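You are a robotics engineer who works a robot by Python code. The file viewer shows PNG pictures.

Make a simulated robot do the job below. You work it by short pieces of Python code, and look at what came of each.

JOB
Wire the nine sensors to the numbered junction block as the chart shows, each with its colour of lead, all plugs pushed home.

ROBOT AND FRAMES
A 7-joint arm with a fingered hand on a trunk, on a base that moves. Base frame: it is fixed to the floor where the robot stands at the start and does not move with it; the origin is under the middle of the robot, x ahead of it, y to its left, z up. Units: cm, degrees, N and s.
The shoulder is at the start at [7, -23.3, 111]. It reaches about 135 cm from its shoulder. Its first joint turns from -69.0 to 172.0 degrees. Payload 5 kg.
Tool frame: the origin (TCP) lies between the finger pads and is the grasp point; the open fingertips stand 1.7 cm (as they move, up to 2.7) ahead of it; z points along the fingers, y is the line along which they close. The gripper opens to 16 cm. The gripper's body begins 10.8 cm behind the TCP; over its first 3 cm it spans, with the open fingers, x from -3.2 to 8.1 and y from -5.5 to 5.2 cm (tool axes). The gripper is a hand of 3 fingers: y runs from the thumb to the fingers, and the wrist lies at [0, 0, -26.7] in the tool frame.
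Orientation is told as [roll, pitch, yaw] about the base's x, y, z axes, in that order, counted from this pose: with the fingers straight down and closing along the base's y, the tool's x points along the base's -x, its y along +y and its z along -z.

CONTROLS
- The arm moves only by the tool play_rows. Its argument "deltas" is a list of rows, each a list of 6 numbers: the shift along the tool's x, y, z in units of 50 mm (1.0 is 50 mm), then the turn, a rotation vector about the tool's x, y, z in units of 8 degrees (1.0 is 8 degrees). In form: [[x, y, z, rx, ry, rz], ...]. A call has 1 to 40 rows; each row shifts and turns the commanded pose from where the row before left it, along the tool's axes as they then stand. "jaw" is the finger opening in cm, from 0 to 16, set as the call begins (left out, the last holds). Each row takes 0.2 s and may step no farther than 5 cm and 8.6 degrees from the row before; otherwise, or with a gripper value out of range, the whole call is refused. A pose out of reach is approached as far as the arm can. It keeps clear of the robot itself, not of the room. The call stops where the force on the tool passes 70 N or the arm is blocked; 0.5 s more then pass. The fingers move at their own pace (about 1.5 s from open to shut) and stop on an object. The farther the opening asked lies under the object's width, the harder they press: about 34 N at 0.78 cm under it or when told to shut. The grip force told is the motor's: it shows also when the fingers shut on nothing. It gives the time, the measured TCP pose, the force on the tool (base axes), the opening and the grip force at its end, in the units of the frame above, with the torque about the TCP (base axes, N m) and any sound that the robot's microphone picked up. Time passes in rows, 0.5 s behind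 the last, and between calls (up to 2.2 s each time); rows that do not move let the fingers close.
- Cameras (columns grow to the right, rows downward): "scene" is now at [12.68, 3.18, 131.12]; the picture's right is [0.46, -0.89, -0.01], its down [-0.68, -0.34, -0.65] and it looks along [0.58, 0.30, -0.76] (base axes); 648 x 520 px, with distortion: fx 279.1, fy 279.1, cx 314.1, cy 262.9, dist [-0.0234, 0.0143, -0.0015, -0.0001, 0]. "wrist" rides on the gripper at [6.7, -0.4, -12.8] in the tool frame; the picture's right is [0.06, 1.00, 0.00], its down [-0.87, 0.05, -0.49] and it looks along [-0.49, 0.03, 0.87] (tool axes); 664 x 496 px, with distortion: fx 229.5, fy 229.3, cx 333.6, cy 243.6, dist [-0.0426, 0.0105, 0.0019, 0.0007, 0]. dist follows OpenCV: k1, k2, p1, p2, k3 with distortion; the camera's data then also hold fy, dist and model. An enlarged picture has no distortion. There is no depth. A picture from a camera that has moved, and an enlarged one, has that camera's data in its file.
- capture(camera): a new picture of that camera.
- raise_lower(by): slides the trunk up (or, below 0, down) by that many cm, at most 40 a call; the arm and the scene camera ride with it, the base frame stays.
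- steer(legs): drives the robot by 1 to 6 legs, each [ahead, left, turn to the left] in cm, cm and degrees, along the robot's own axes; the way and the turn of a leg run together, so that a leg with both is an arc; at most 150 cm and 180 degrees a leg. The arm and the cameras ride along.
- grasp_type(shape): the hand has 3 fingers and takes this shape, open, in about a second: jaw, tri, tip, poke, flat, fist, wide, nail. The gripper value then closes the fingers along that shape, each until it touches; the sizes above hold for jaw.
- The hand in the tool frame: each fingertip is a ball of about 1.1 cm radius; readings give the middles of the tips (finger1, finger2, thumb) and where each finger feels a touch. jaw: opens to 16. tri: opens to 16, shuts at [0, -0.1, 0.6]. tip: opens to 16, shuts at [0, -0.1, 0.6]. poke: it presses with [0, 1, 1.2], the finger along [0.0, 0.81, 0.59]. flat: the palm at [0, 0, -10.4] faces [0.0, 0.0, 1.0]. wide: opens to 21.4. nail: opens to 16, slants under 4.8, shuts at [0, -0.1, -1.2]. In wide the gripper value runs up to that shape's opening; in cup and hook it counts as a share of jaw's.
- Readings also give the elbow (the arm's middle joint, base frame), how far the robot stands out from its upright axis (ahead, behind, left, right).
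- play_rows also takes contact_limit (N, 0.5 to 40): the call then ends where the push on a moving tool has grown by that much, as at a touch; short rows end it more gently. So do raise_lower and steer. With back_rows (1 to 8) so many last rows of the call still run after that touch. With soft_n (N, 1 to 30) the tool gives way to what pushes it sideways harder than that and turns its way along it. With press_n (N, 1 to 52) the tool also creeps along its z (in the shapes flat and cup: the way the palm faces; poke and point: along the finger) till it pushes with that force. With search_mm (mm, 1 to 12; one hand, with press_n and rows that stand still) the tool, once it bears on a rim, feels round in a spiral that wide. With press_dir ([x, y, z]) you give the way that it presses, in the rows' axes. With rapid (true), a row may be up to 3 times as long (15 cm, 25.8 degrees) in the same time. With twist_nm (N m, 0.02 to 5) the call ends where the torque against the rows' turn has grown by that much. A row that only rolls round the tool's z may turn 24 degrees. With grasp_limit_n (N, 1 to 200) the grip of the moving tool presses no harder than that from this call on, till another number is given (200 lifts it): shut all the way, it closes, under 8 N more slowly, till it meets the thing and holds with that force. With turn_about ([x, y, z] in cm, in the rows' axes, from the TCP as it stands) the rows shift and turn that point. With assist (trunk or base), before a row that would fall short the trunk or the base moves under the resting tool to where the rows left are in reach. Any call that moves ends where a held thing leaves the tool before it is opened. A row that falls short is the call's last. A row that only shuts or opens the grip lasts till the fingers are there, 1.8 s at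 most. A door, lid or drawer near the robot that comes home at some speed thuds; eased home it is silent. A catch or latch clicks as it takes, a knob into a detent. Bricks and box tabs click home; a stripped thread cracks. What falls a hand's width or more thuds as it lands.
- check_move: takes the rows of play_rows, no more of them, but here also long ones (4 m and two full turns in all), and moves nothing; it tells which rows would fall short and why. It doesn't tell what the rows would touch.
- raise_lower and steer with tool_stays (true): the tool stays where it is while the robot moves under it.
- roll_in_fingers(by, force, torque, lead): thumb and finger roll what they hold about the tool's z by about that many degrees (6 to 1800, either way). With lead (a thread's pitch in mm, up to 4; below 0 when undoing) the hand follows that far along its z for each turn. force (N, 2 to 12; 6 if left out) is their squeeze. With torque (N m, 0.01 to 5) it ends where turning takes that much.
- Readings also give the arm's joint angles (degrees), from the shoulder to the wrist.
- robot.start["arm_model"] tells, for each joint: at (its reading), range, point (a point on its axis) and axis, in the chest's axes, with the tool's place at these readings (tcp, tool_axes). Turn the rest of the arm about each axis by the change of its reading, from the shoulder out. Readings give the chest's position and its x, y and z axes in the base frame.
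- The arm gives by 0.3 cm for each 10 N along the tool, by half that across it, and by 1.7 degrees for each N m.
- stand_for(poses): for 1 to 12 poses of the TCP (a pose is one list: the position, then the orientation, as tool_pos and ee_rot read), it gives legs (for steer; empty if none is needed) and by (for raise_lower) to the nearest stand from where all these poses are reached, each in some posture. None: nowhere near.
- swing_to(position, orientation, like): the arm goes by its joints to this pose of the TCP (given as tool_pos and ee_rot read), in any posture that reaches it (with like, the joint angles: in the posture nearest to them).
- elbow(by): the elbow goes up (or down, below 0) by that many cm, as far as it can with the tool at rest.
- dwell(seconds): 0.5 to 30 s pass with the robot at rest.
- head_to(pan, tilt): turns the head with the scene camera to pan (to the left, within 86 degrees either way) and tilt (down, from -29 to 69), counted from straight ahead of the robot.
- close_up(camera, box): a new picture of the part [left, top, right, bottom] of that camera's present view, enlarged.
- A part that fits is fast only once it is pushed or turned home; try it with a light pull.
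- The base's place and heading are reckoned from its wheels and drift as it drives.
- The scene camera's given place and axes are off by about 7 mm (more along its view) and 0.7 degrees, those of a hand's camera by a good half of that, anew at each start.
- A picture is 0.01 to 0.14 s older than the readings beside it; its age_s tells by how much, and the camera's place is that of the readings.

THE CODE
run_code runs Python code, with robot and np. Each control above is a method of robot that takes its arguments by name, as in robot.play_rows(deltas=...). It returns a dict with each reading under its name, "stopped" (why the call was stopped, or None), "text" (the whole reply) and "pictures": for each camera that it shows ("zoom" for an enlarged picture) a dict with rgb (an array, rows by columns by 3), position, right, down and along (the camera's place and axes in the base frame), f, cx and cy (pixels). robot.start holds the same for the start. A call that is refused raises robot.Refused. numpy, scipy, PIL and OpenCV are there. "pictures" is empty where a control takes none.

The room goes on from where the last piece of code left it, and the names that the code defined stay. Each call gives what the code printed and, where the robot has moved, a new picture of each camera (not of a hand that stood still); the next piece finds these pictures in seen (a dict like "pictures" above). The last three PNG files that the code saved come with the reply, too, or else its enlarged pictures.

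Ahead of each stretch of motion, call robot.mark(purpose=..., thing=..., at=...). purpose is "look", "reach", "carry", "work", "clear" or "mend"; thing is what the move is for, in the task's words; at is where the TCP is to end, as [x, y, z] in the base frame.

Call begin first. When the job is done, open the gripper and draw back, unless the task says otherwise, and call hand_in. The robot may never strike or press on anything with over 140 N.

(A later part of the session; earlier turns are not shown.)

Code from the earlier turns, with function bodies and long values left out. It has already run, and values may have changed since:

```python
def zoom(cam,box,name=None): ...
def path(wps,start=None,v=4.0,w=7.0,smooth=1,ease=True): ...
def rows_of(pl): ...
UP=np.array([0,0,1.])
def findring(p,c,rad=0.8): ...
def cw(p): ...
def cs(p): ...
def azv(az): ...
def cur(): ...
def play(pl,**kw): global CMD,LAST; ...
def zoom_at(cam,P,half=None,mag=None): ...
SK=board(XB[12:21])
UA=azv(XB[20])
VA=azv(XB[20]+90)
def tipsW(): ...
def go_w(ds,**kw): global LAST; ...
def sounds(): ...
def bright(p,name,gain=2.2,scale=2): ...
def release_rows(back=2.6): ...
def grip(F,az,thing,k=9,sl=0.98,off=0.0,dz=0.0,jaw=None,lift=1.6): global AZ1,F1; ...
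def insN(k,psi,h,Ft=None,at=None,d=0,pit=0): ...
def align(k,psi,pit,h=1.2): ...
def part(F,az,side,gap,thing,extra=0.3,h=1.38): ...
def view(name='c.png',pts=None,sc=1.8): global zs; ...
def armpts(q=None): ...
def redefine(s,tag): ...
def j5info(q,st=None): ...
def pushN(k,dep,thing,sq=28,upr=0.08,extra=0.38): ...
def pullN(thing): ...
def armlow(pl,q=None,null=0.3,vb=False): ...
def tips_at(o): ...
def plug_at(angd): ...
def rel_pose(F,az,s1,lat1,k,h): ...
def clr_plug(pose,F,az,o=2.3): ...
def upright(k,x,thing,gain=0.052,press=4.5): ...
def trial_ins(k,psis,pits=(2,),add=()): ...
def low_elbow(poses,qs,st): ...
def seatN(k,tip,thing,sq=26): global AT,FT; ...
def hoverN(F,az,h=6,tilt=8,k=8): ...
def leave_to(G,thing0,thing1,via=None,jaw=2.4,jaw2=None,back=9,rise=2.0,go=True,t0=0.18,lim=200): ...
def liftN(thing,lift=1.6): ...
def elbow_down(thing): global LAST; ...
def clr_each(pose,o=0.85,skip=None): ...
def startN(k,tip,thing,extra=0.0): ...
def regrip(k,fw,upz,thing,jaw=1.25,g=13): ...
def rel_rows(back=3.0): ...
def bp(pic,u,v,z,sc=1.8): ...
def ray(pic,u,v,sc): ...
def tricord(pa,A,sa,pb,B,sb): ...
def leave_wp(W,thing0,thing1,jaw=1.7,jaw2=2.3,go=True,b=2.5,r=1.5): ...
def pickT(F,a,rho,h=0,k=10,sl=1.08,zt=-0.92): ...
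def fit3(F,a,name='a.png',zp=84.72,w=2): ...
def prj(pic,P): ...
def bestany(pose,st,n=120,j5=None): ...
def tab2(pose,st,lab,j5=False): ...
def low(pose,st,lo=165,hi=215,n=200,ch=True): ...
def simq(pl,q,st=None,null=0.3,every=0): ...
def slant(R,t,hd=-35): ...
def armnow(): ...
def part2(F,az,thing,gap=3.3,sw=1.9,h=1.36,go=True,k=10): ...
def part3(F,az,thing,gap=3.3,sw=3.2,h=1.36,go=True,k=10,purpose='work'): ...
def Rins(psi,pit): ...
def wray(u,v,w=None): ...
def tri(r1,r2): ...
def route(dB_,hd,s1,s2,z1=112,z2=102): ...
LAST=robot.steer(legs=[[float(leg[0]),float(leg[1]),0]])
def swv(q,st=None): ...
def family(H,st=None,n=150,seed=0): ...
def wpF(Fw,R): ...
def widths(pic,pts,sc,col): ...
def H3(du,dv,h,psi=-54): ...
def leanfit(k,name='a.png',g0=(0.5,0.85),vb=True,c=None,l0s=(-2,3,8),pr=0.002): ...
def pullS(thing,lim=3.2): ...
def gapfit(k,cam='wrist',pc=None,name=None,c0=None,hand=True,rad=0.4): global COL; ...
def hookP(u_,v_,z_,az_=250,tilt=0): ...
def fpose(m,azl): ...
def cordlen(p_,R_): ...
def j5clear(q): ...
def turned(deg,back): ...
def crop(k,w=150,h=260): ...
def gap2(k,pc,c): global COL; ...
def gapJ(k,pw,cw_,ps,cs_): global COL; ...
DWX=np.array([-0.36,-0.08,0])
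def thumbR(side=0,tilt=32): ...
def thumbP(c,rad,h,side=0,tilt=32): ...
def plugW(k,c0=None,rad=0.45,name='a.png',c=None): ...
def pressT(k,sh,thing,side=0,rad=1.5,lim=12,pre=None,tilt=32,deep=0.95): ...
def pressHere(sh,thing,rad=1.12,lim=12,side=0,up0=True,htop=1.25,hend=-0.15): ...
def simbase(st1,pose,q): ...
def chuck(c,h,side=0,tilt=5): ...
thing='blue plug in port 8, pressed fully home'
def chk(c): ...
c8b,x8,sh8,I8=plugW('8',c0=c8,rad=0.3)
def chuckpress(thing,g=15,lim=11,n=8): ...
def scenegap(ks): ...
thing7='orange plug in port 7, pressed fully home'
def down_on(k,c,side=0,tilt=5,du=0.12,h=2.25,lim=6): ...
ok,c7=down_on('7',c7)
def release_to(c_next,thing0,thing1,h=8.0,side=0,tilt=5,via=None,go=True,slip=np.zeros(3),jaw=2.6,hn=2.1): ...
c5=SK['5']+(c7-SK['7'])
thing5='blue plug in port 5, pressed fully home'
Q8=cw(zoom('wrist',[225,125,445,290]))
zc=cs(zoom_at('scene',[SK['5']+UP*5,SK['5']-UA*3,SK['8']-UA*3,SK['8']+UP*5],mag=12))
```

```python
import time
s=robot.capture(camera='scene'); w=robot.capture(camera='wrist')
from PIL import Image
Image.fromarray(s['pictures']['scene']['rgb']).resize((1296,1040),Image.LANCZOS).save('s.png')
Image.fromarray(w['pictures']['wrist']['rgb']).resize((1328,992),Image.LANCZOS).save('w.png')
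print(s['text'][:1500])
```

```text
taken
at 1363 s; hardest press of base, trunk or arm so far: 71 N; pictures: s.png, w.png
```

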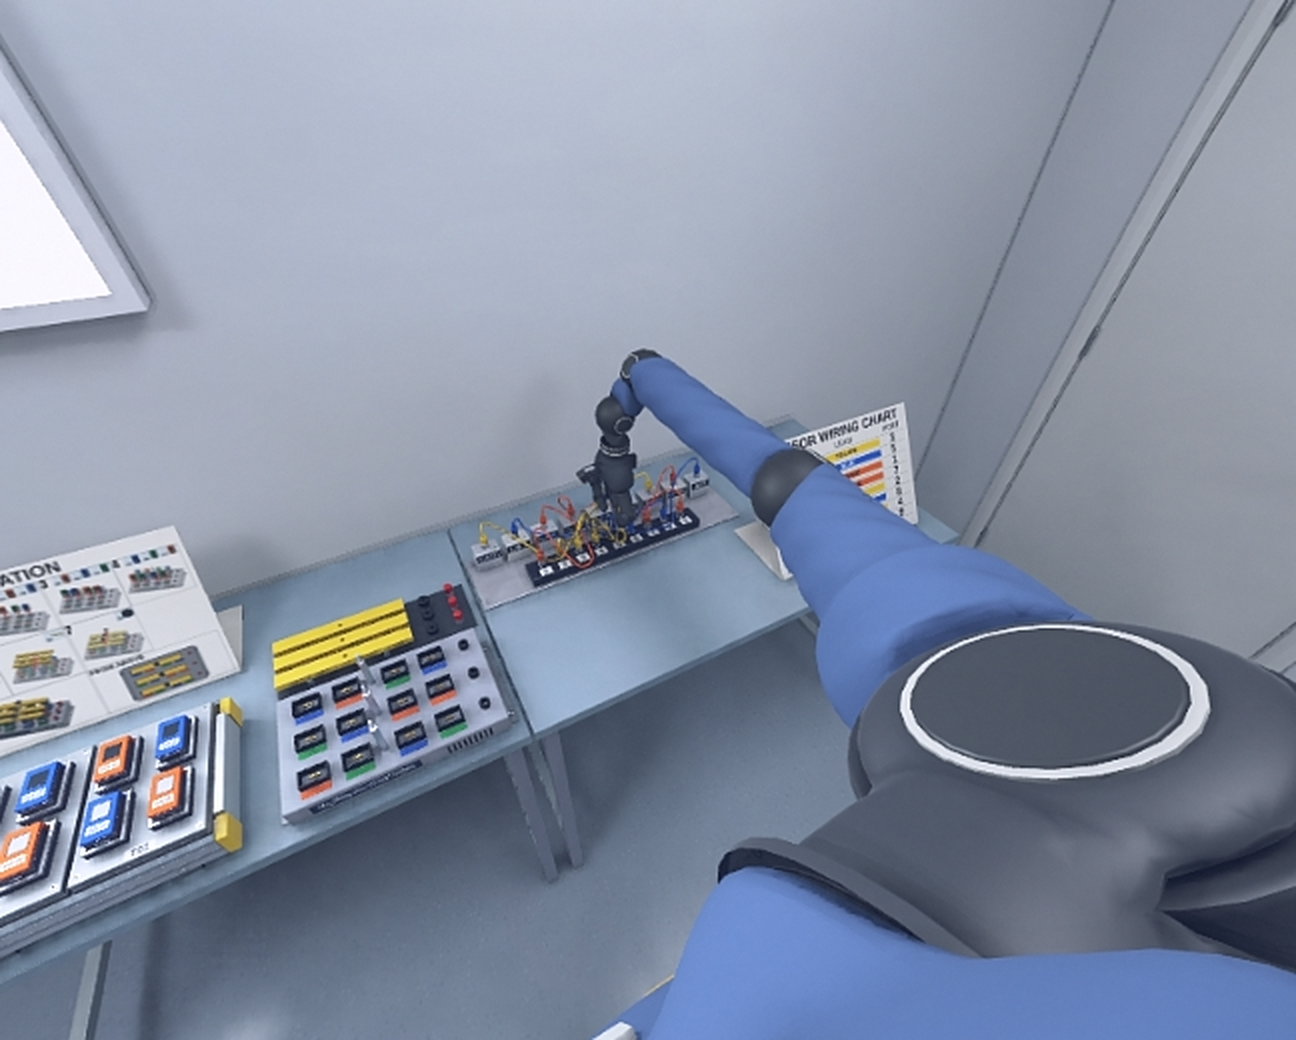

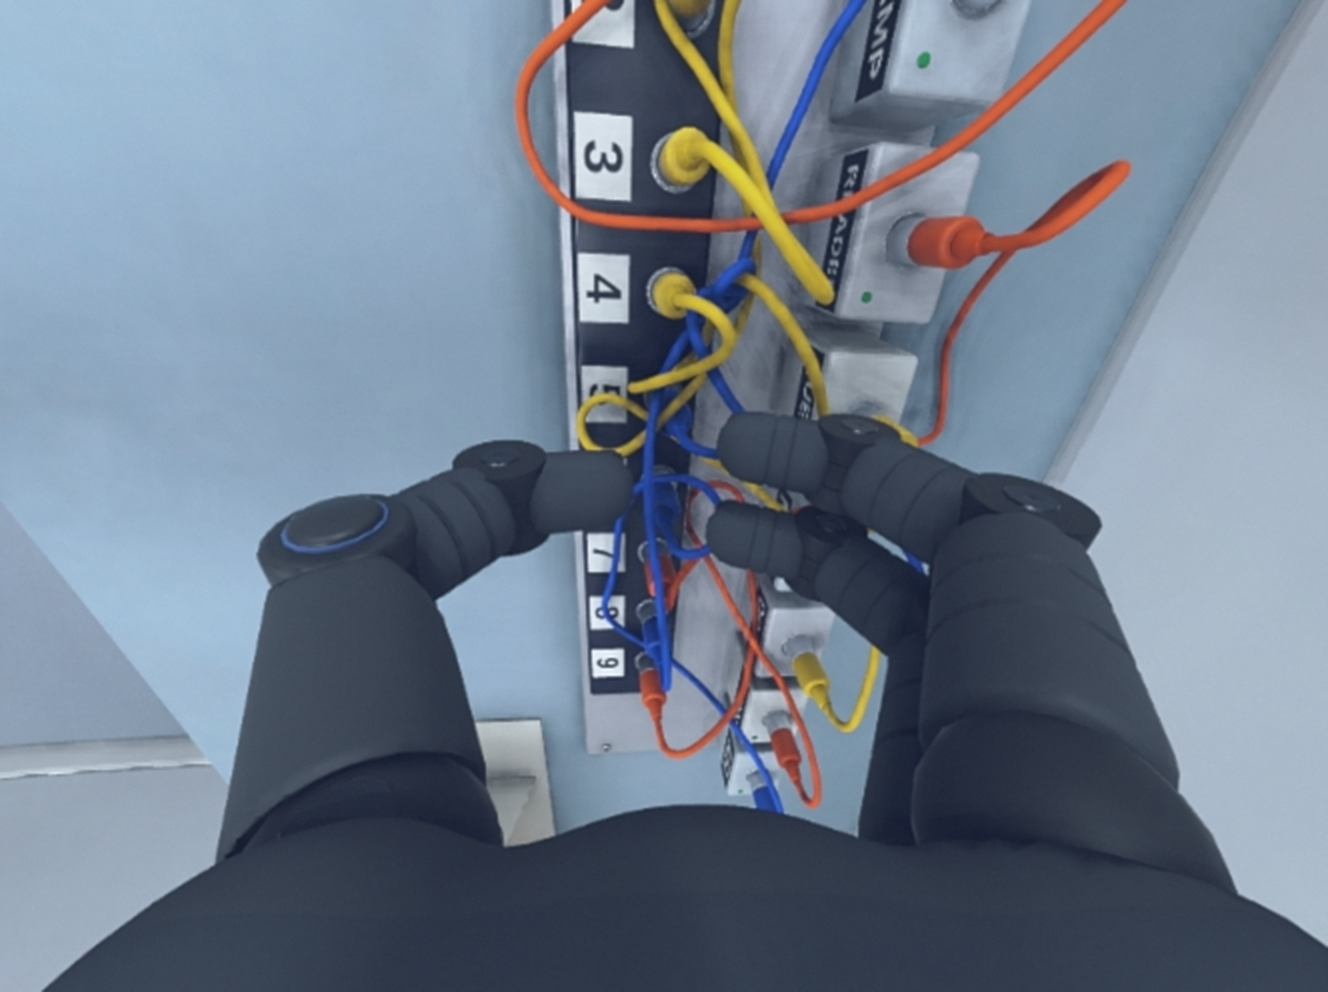

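```python
print(c5, thing5)
print({k:np.round(v,2) for k,v in SK.items()})
print(UA,VA)
z=zoom('wrist',[270,130,400,270],'a.png')
```

```text
[48.95 45.69 87.4 ] blue plug in port 5, pressed fully home
{'GATE': array([54.03, 74.59, 90.01]), '1': array([47.02, 63.66, 87.4 ]), 'LIFT': array([54.89, 67.65, 90.01]), '2': array([47.57, 59.2 , 87.4 ]), 'CLAMP': array([55.75, 60.7 , 90.01]), '3': array([48.13, 54.73, 87.4 ]), 'READER': array([56.62, 53.76, 90.01]), '4': array([48.68, 50.27, 87.4 ]), 'QUEUE': array([57.48, 46.81, 90.01]), '5': array([49.23, 45.8 , 87.4 ]), 'NEST': array([58.34, 39.87, 90.01]), '6': array([49.79, 41.33, 87.4 ]), 'DOOR': array([59.2 , 32.92, 90.01]), '7': array([50.34, 36.87, 87.4 ]), 'FEEDER': array([60.06, 25.97, 90.01]), '8': array([50.9, 32.4, 87.4]), 'AIR': array([60.92, 19.03, 90.01]), '9': array([51.45, 27.94, 87.4 ])}
[0.99 0.12 0.  ] [-0.12  0.99  0.  ]
at 1363 s; hardest press of base, trunk or arm so far: 71 N; pictures: a.png
```

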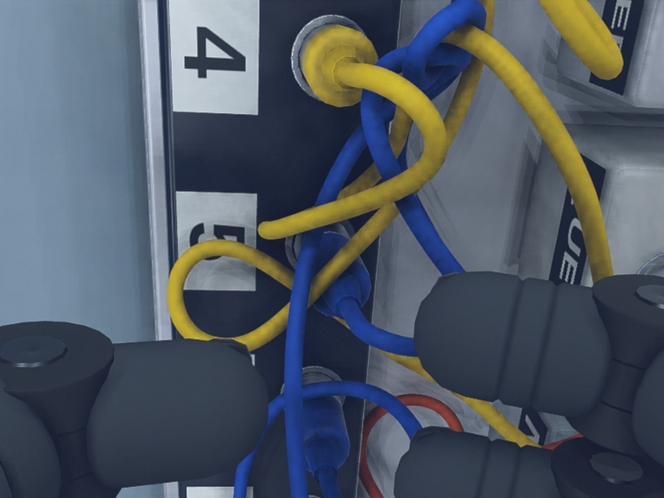

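```python
Q=cw(zoom('wrist',[325,110,405,190]));bright(Q,'a.png',1.4,1.6)
Q=cw(zoom_at('scene',c5+UP*3,mag=10));bright(Q,'b.png',1.3,1.8)
```

```text
at 1363 s; hardest press of base, trunk or arm so far: 71 N; pictures: a.png, b.png
```

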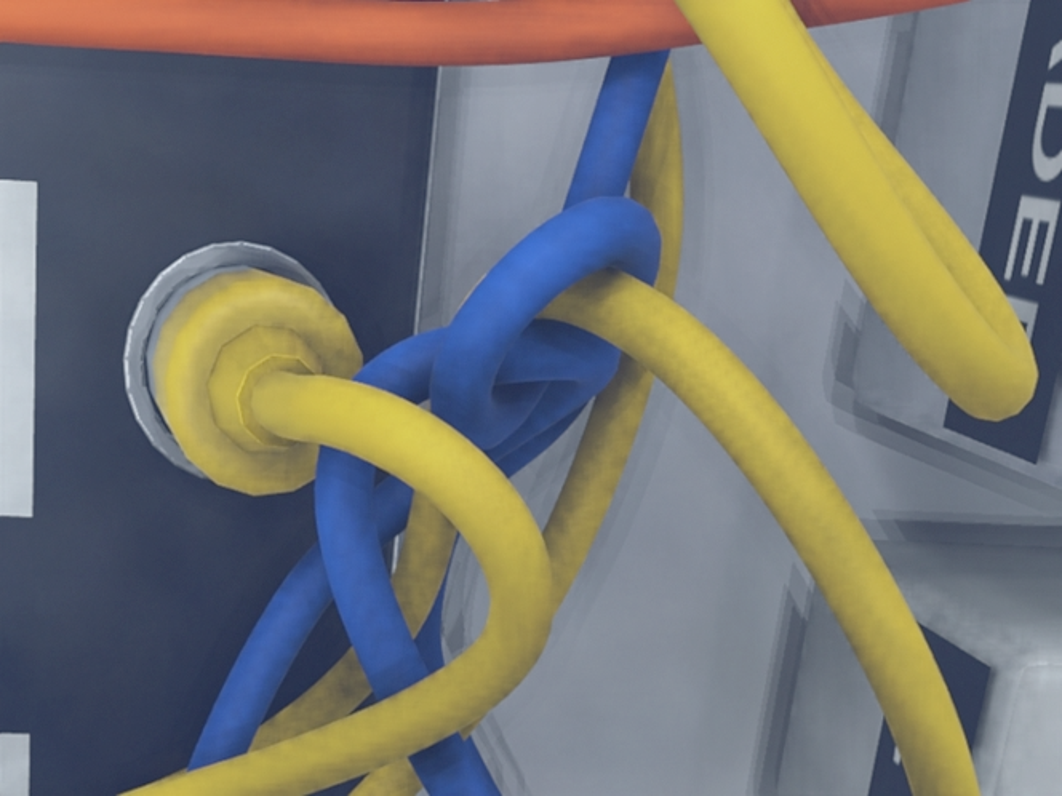

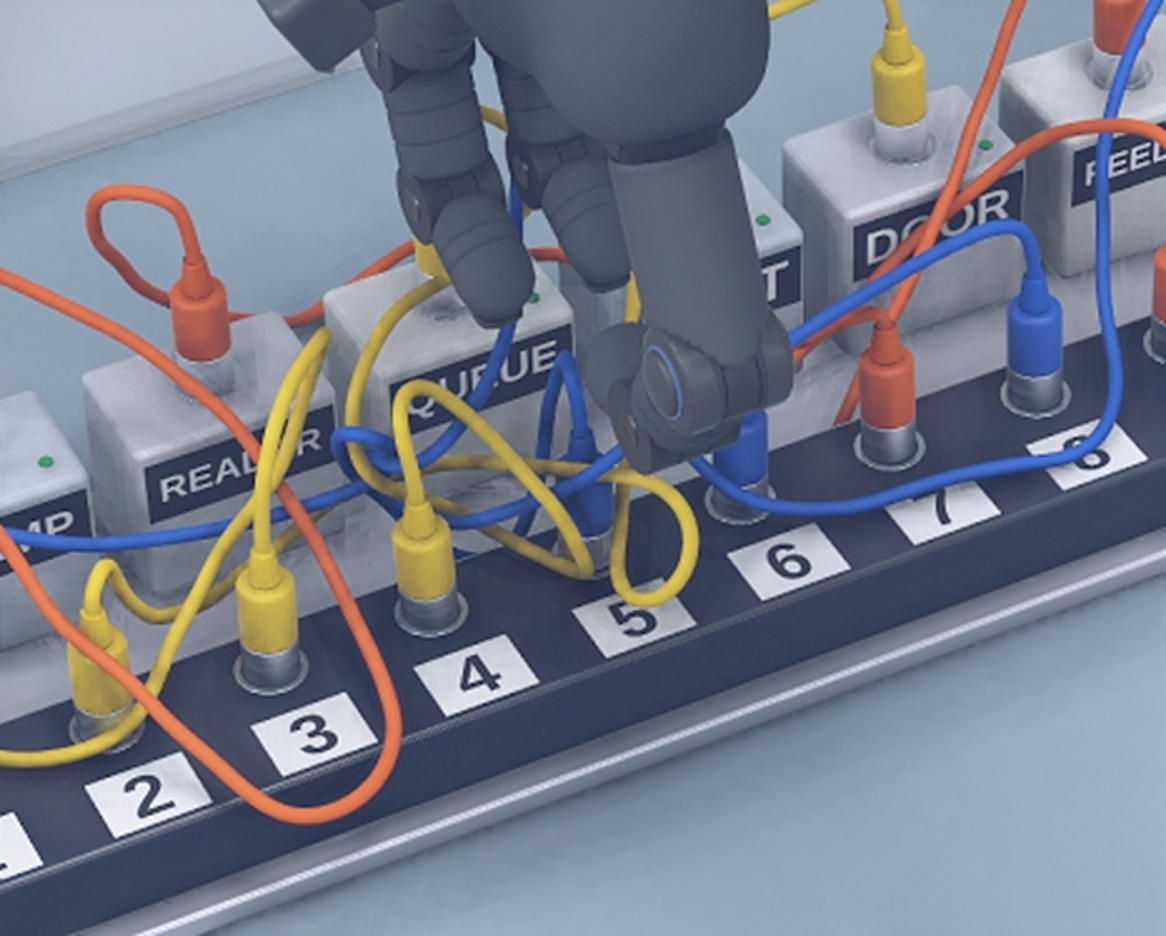

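```python
Q=cw(zoom_at('wrist',[c5-UP*0.5,c5+UP*3.6],mag=12));bright(Q,'a.png',1.6,1.6)
Q2=cs(zoom_at('scene',[c5-UP*0.5,c5+UP*3.6,SK['4']+DWX,SK['6']+DWX],mag=14));bright(Q2,'b.png',1.4,1.8)
```

```text
at 1363 s; hardest press of base, trunk or arm so far: 71 N; pictures: a.png, b.png
```

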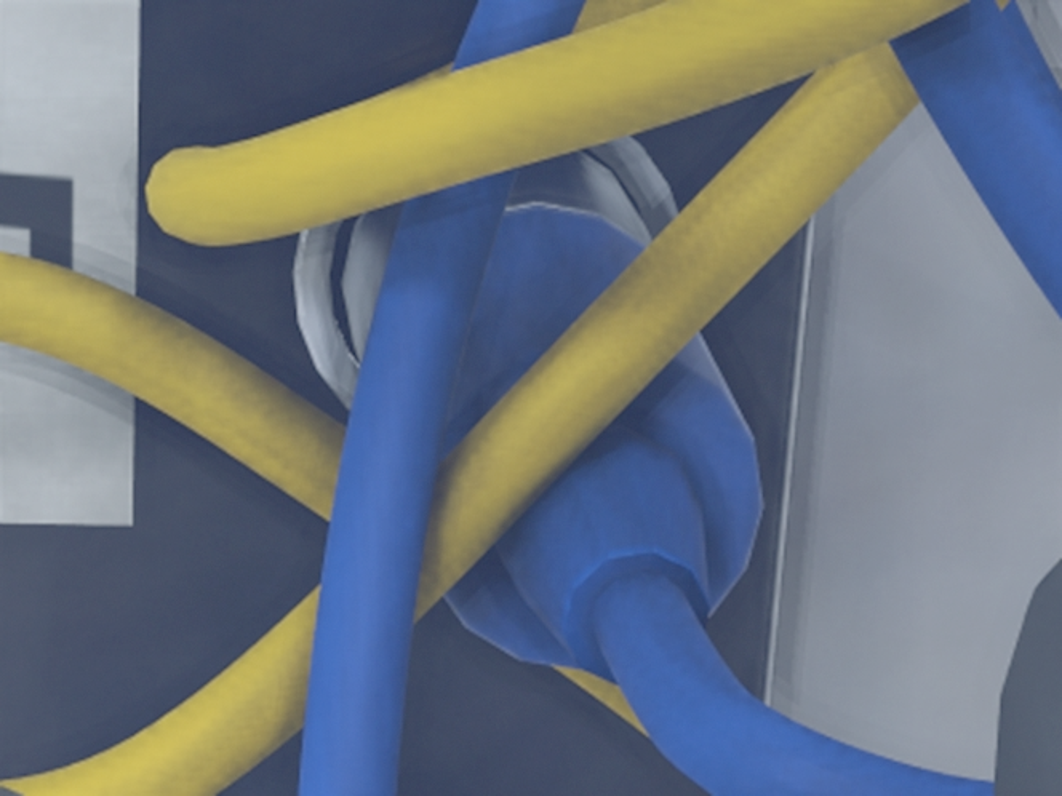

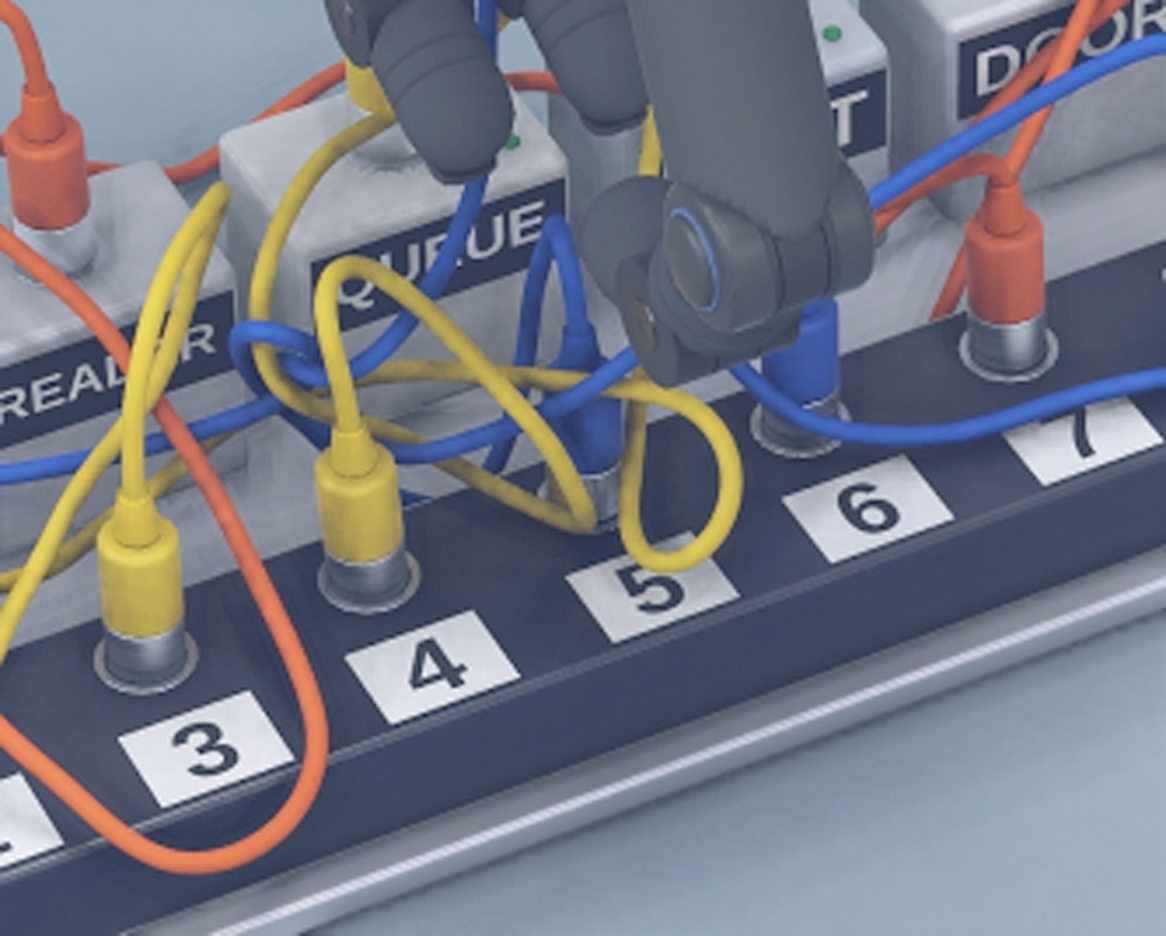

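```python
robot.mark(purpose='reach',thing=thing5,at=list(map(float,chuck(c5,2.4)[0])))
ok,c5=down_on('5',c5,h=2.4,lim=5)
print(ok,LAST['stopped'],LAST['ft_force'],LAST.get('touch'),(tipsW()-c5).round(2))
Q2=cs(zoom_at('scene',[c5-UP*0.5,c5+UP*5,SK['4']+DWX,SK['6']+DWX],mag=11));bright(Q2,'c.png',1.4,1.6)
```

```text
t 1366.3 stop None pos [48.99 45.75 88.55] err [0.14 0.07 0.02] ang 0.2 F [0.7, -0.8, 1.5] open 2.33 grip 0.0 q [50.7, 41.1, -34.6, 42.3, -77.1, -37.8, 83.3] elb [3.12, 37.06, 129.13]
    torque: [0.06, -0.09, -0.03] | fingertips: [[1.45, 2.31, -1.21], [-1.48, 2.21, -1.2], [-0.02, -2.41, -1.35]] | joints allow a turn about the tool's z of: [330.0, -300.0] | hardest press of base, trunk or arm so far: 71 N | stops so far: 1
ring [-0.64 -0.27  0.  ] 486
[[2.62, 1.61, 2.56], [2.51, -1.32, 2.53], [-2.1, 0.16, 2.28]]
off-centre 0.15 0.68
False None [0.7, -0.8, 1.5] None [[ 2.4   1.92  2.56]
 [ 2.66 -1.    2.53]
 [-2.1  -0.1   2.28]]
at 1366 s; hardest press of base, trunk or arm so far: 71 N; pictures: scene, wrist, b.png, c.png
```

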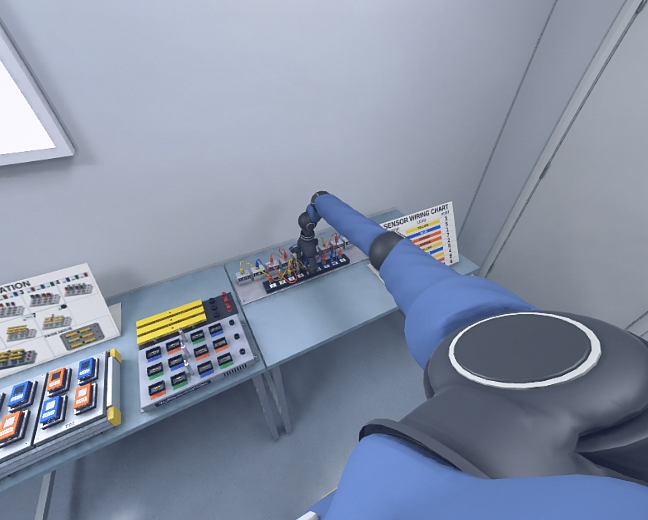

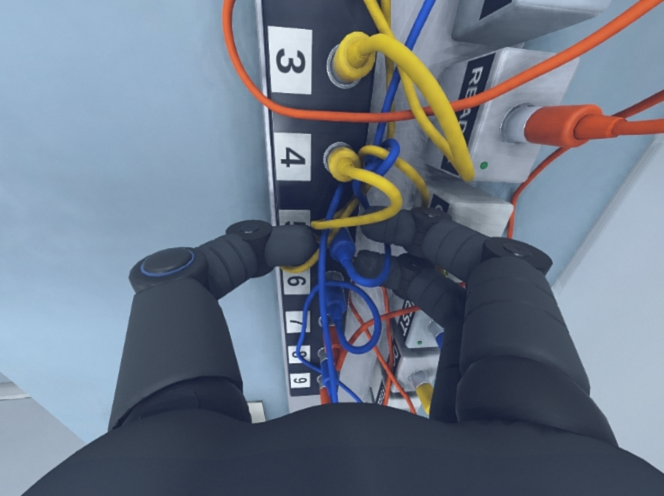

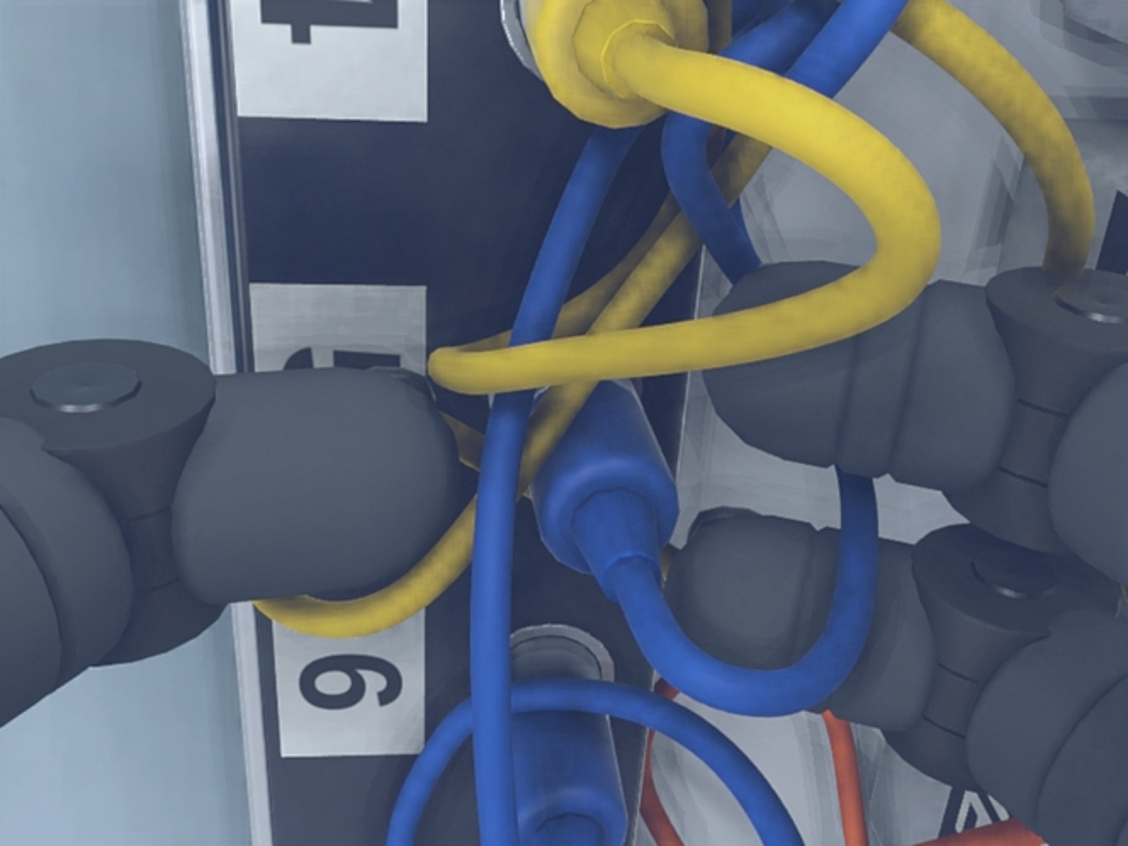

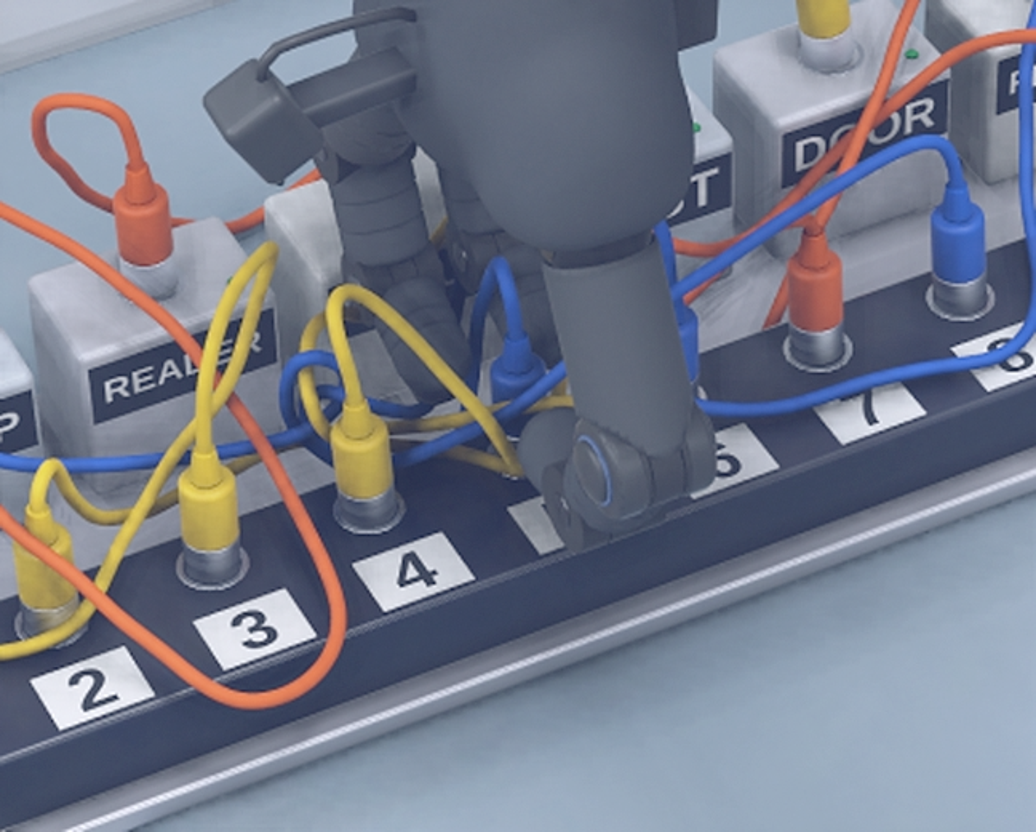

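```python
c5=np.array([48.95,45.69,87.4]);print((tipsW()-c5).round(2))
p5a=cur()[0]
r=chuckpress(thing5,g=13,lim=10);print(r,cur()[0]-p5a)
Q=cw(zoom('wrist',[270,180,420,300]));bright(Q,'b.png',1.4,1.6)
Q2=cs(zoom_at('scene',[c5-UP*0.5,c5+UP*5,SK['4']+DWX,SK['6']+DWX],mag=11));bright(Q2,'c.png',1.4,1.6)
```

```text
[[ 2.05  1.76  2.56]
 [ 2.3  -1.16  2.54]
 [-2.46 -0.26  2.28]]
closed 1.31 0.0 [0.9, -1.7, 4.4] [[1.49, 1.82, -1.09], [-1.58, 1.52, -1.17], [-0.03, -1.95, -1.31]] None
False [-0.03 -0.03  0.04]
at 1368 s; hardest press of base, trunk or arm so far: 71 N; pictures: scene, wrist, b.png, c.png
```

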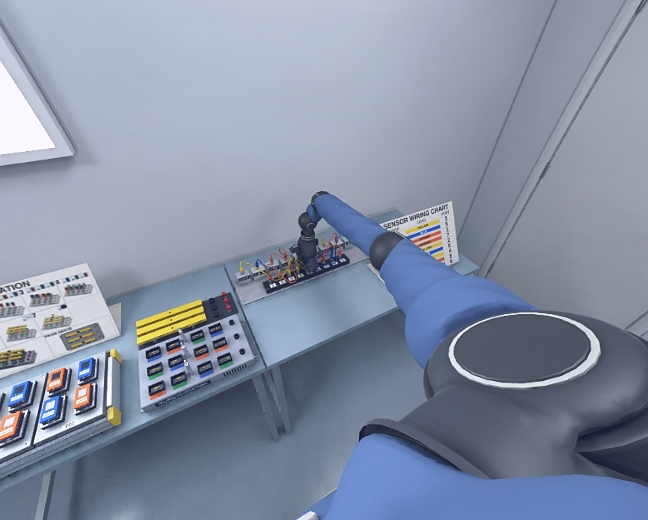

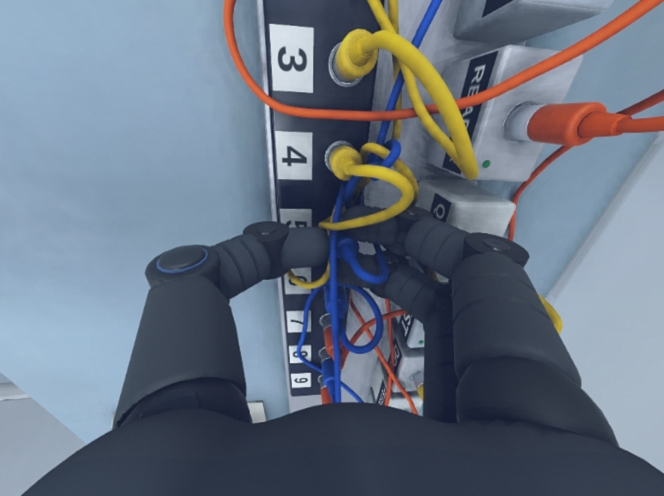

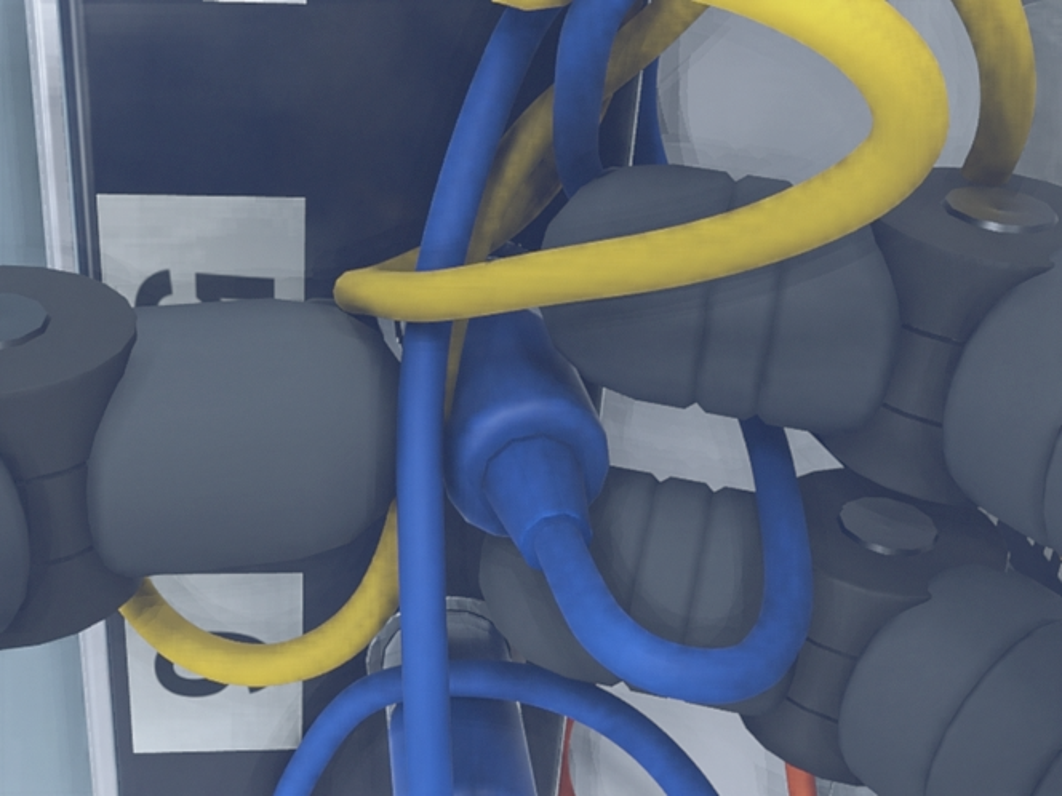

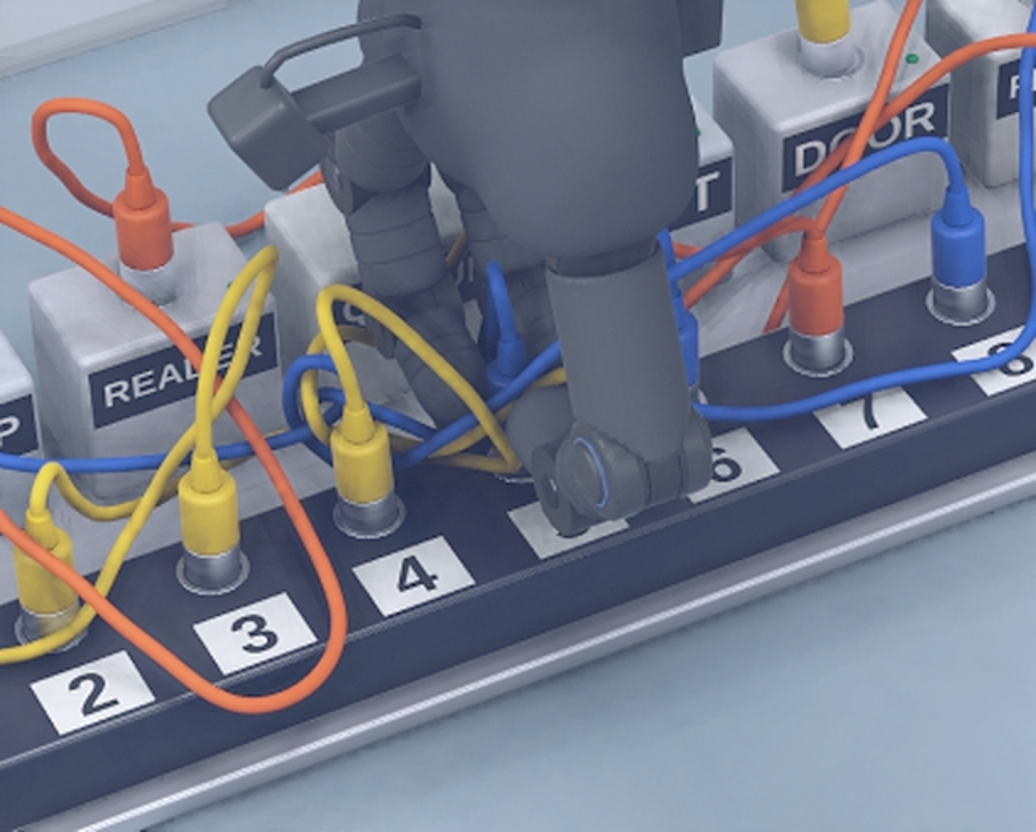

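```python
LAST=robot.dwell(seconds=0.5)
print(LAST['opening'],LAST['grip_force'],LAST['ft_force'],LAST.get('mean force'),LAST['fingertips'],LAST.get('touch'));print((tipsW()-c5).round(2))
```

```text
0.31 13.2 [-1.8, -2.0, 2.5] [-1.99, -2.42, 2.1] [[1.52, 1.34, -1.2], [-1.44, 0.56, -1.42], [0.01, -1.4, -1.55]] [[0.7, 0.84, -1.27], [-0.53, 0.61, -1.35], None]
[[ 0.95  1.48  2.43]
 [ 0.51 -1.56  2.58]
 [-1.61 -0.35  2.53]]
at 1369 s; hardest press of base, trunk or arm so far: 71 N; pictures: scene, wrist
```

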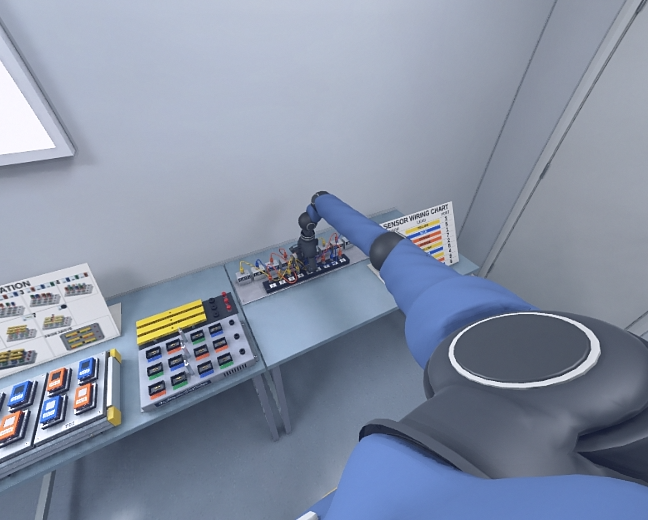

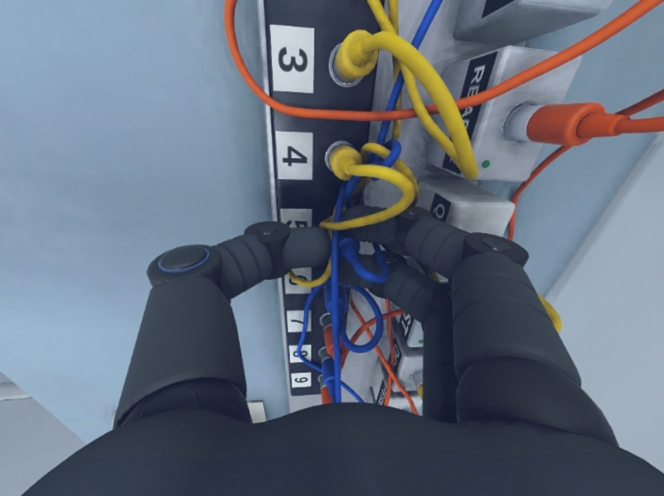

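```python
p1=cur()[0];robot.mark(purpose='work',thing=thing5,at=list(map(float,p1-UP*0.3)))
go_w([-UP*0.1]*7+[0*UP],contact_limit=9);print('pressed',cur()[0]-p1,LAST['stopped'],LAST['ft_force'],LAST.get('mean force'),LAST['opening'],LAST.get('touch'),sounds())
print((tipsW()-c5).round(2))
Q=cw(zoom('wrist',[270,180,420,300]));bright(Q,'b.png',1.4,1.6)
Q2=cs(zoom_at('scene',[c5-UP*0.5,c5+UP*5,SK['4']+DWX,SK['6']+DWX],mag=11));bright(Q2,'c.png',1.4,1.6)
```

```text
pressed [-0.07  0.19 -0.03] stopped in row 7: the force on the tool changed by as much as was asked; the commanded pose now lies on the row's line, as far along as the tool got [-1.4, -1.5, 4.2] None 0.16 [[0.76, 0.88, -1.33], [-0.52, 0.62, -1.37], [0.05, -0.22, -1.34]] ['hardest press of base, trunk or arm so far: 71 N', 'stops so far: 1', "stopped in row 7: the force on the tool changed by as much as was asked; the commanded pose now lies on the row's line, as far along as the tool got"]
[[ 0.7   1.62  2.41]
 [ 0.42 -1.46  2.45]
 [-1.61 -0.17  2.49]]
at 1370 s; hardest press of base, trunk or arm so far: 71 N; pictures: scene, wrist, b.png, c.png
```

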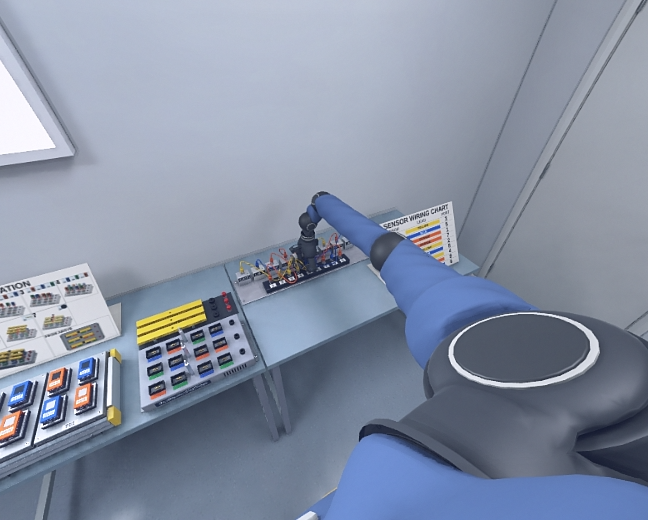

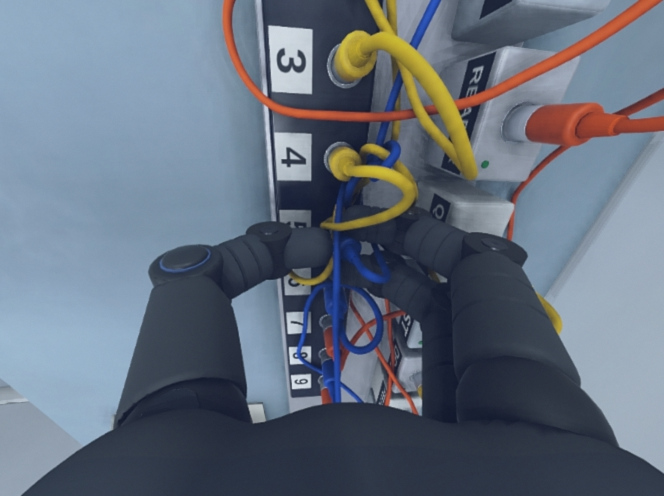

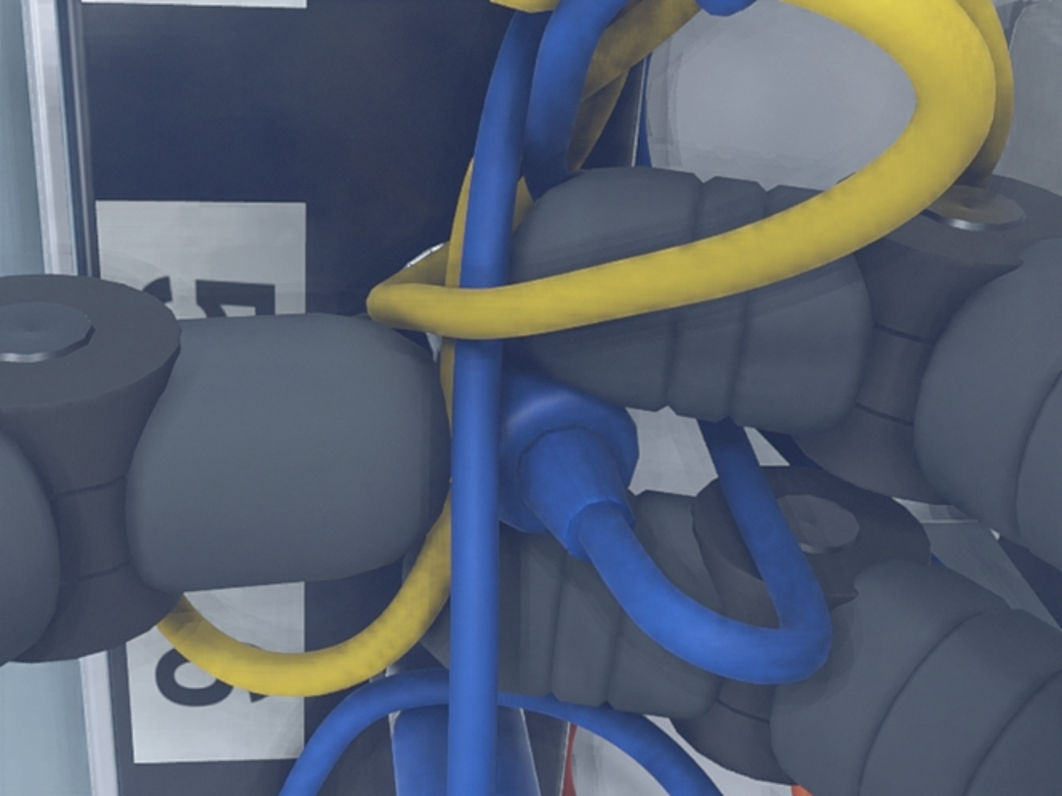

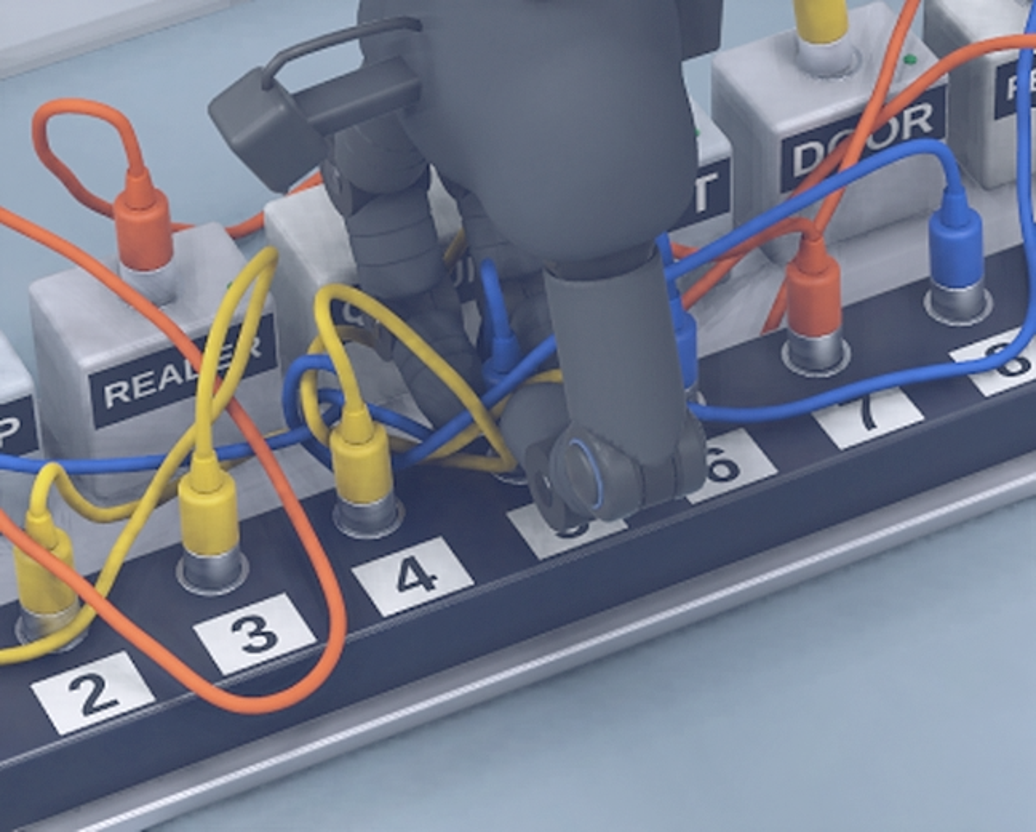

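```python
p,R=cur();p2=p+np.array([0.2,-0.05,0])
rl=[(p,R),(p*0.3+p2*0.7+UP*0.1,R),(p2+UP*0.7,R),(p2+UP*1.6,R),(p2+UP*2.6,R),(p2+UP*3.6,R)]
robot.mark(purpose='clear',thing=thing5,at=list(map(float,rl[-1][0])))
go_w([0*UP],jaw=2.5,grasp_limit_n=200);print(LAST['opening'],LAST['ft_force'],LAST['time'])
play(rl,contact_limit=4)
print((tipsW()-c5).round(2))
Q=cw(zoom('wrist',[245,150,445,300]));bright(Q,'b.png',1.4,1.6)
Q2=cs(zoom_at('scene',[c5-UP*0.5,c5+UP*7,SK['4']+DWX,SK['6']+DWX],mag=11));bright(Q2,'c.png',1.4,1.6)
```

```text
3.03 [-0.4, 0.5, 1.1] 1372.5
t 1374.5 stop None pos [48.99 45.62 91.93] err [-0.   -0.03 -0.16] ang 0.8 F [-0.3, 0.6, 0.0] open 2.47 grip 0.0 q [51.7, 42.2, -33.9, 44.9, -80.8, -38.5, 86.1] elb [3.36, 36.18, 130.28]
    torque: [-0.03, 0.03, 0.0] | fingertips: [[1.44, 2.32, -1.02], [-1.46, 2.36, -1.23], [-0.01, -2.45, -1.39]] | joints allow a turn about the tool's z of: [280.0, -300.0] | hardest press of base, trunk or arm so far: 71 N | stops so far: 1
[[ 2.06  1.64  5.75]
 [ 2.44 -1.23  5.97]
 [-2.51 -0.4   5.69]]
at 1374 s; hardest press of base, trunk or arm so far: 71 N; pictures: scene, wrist, b.png, c.png
```

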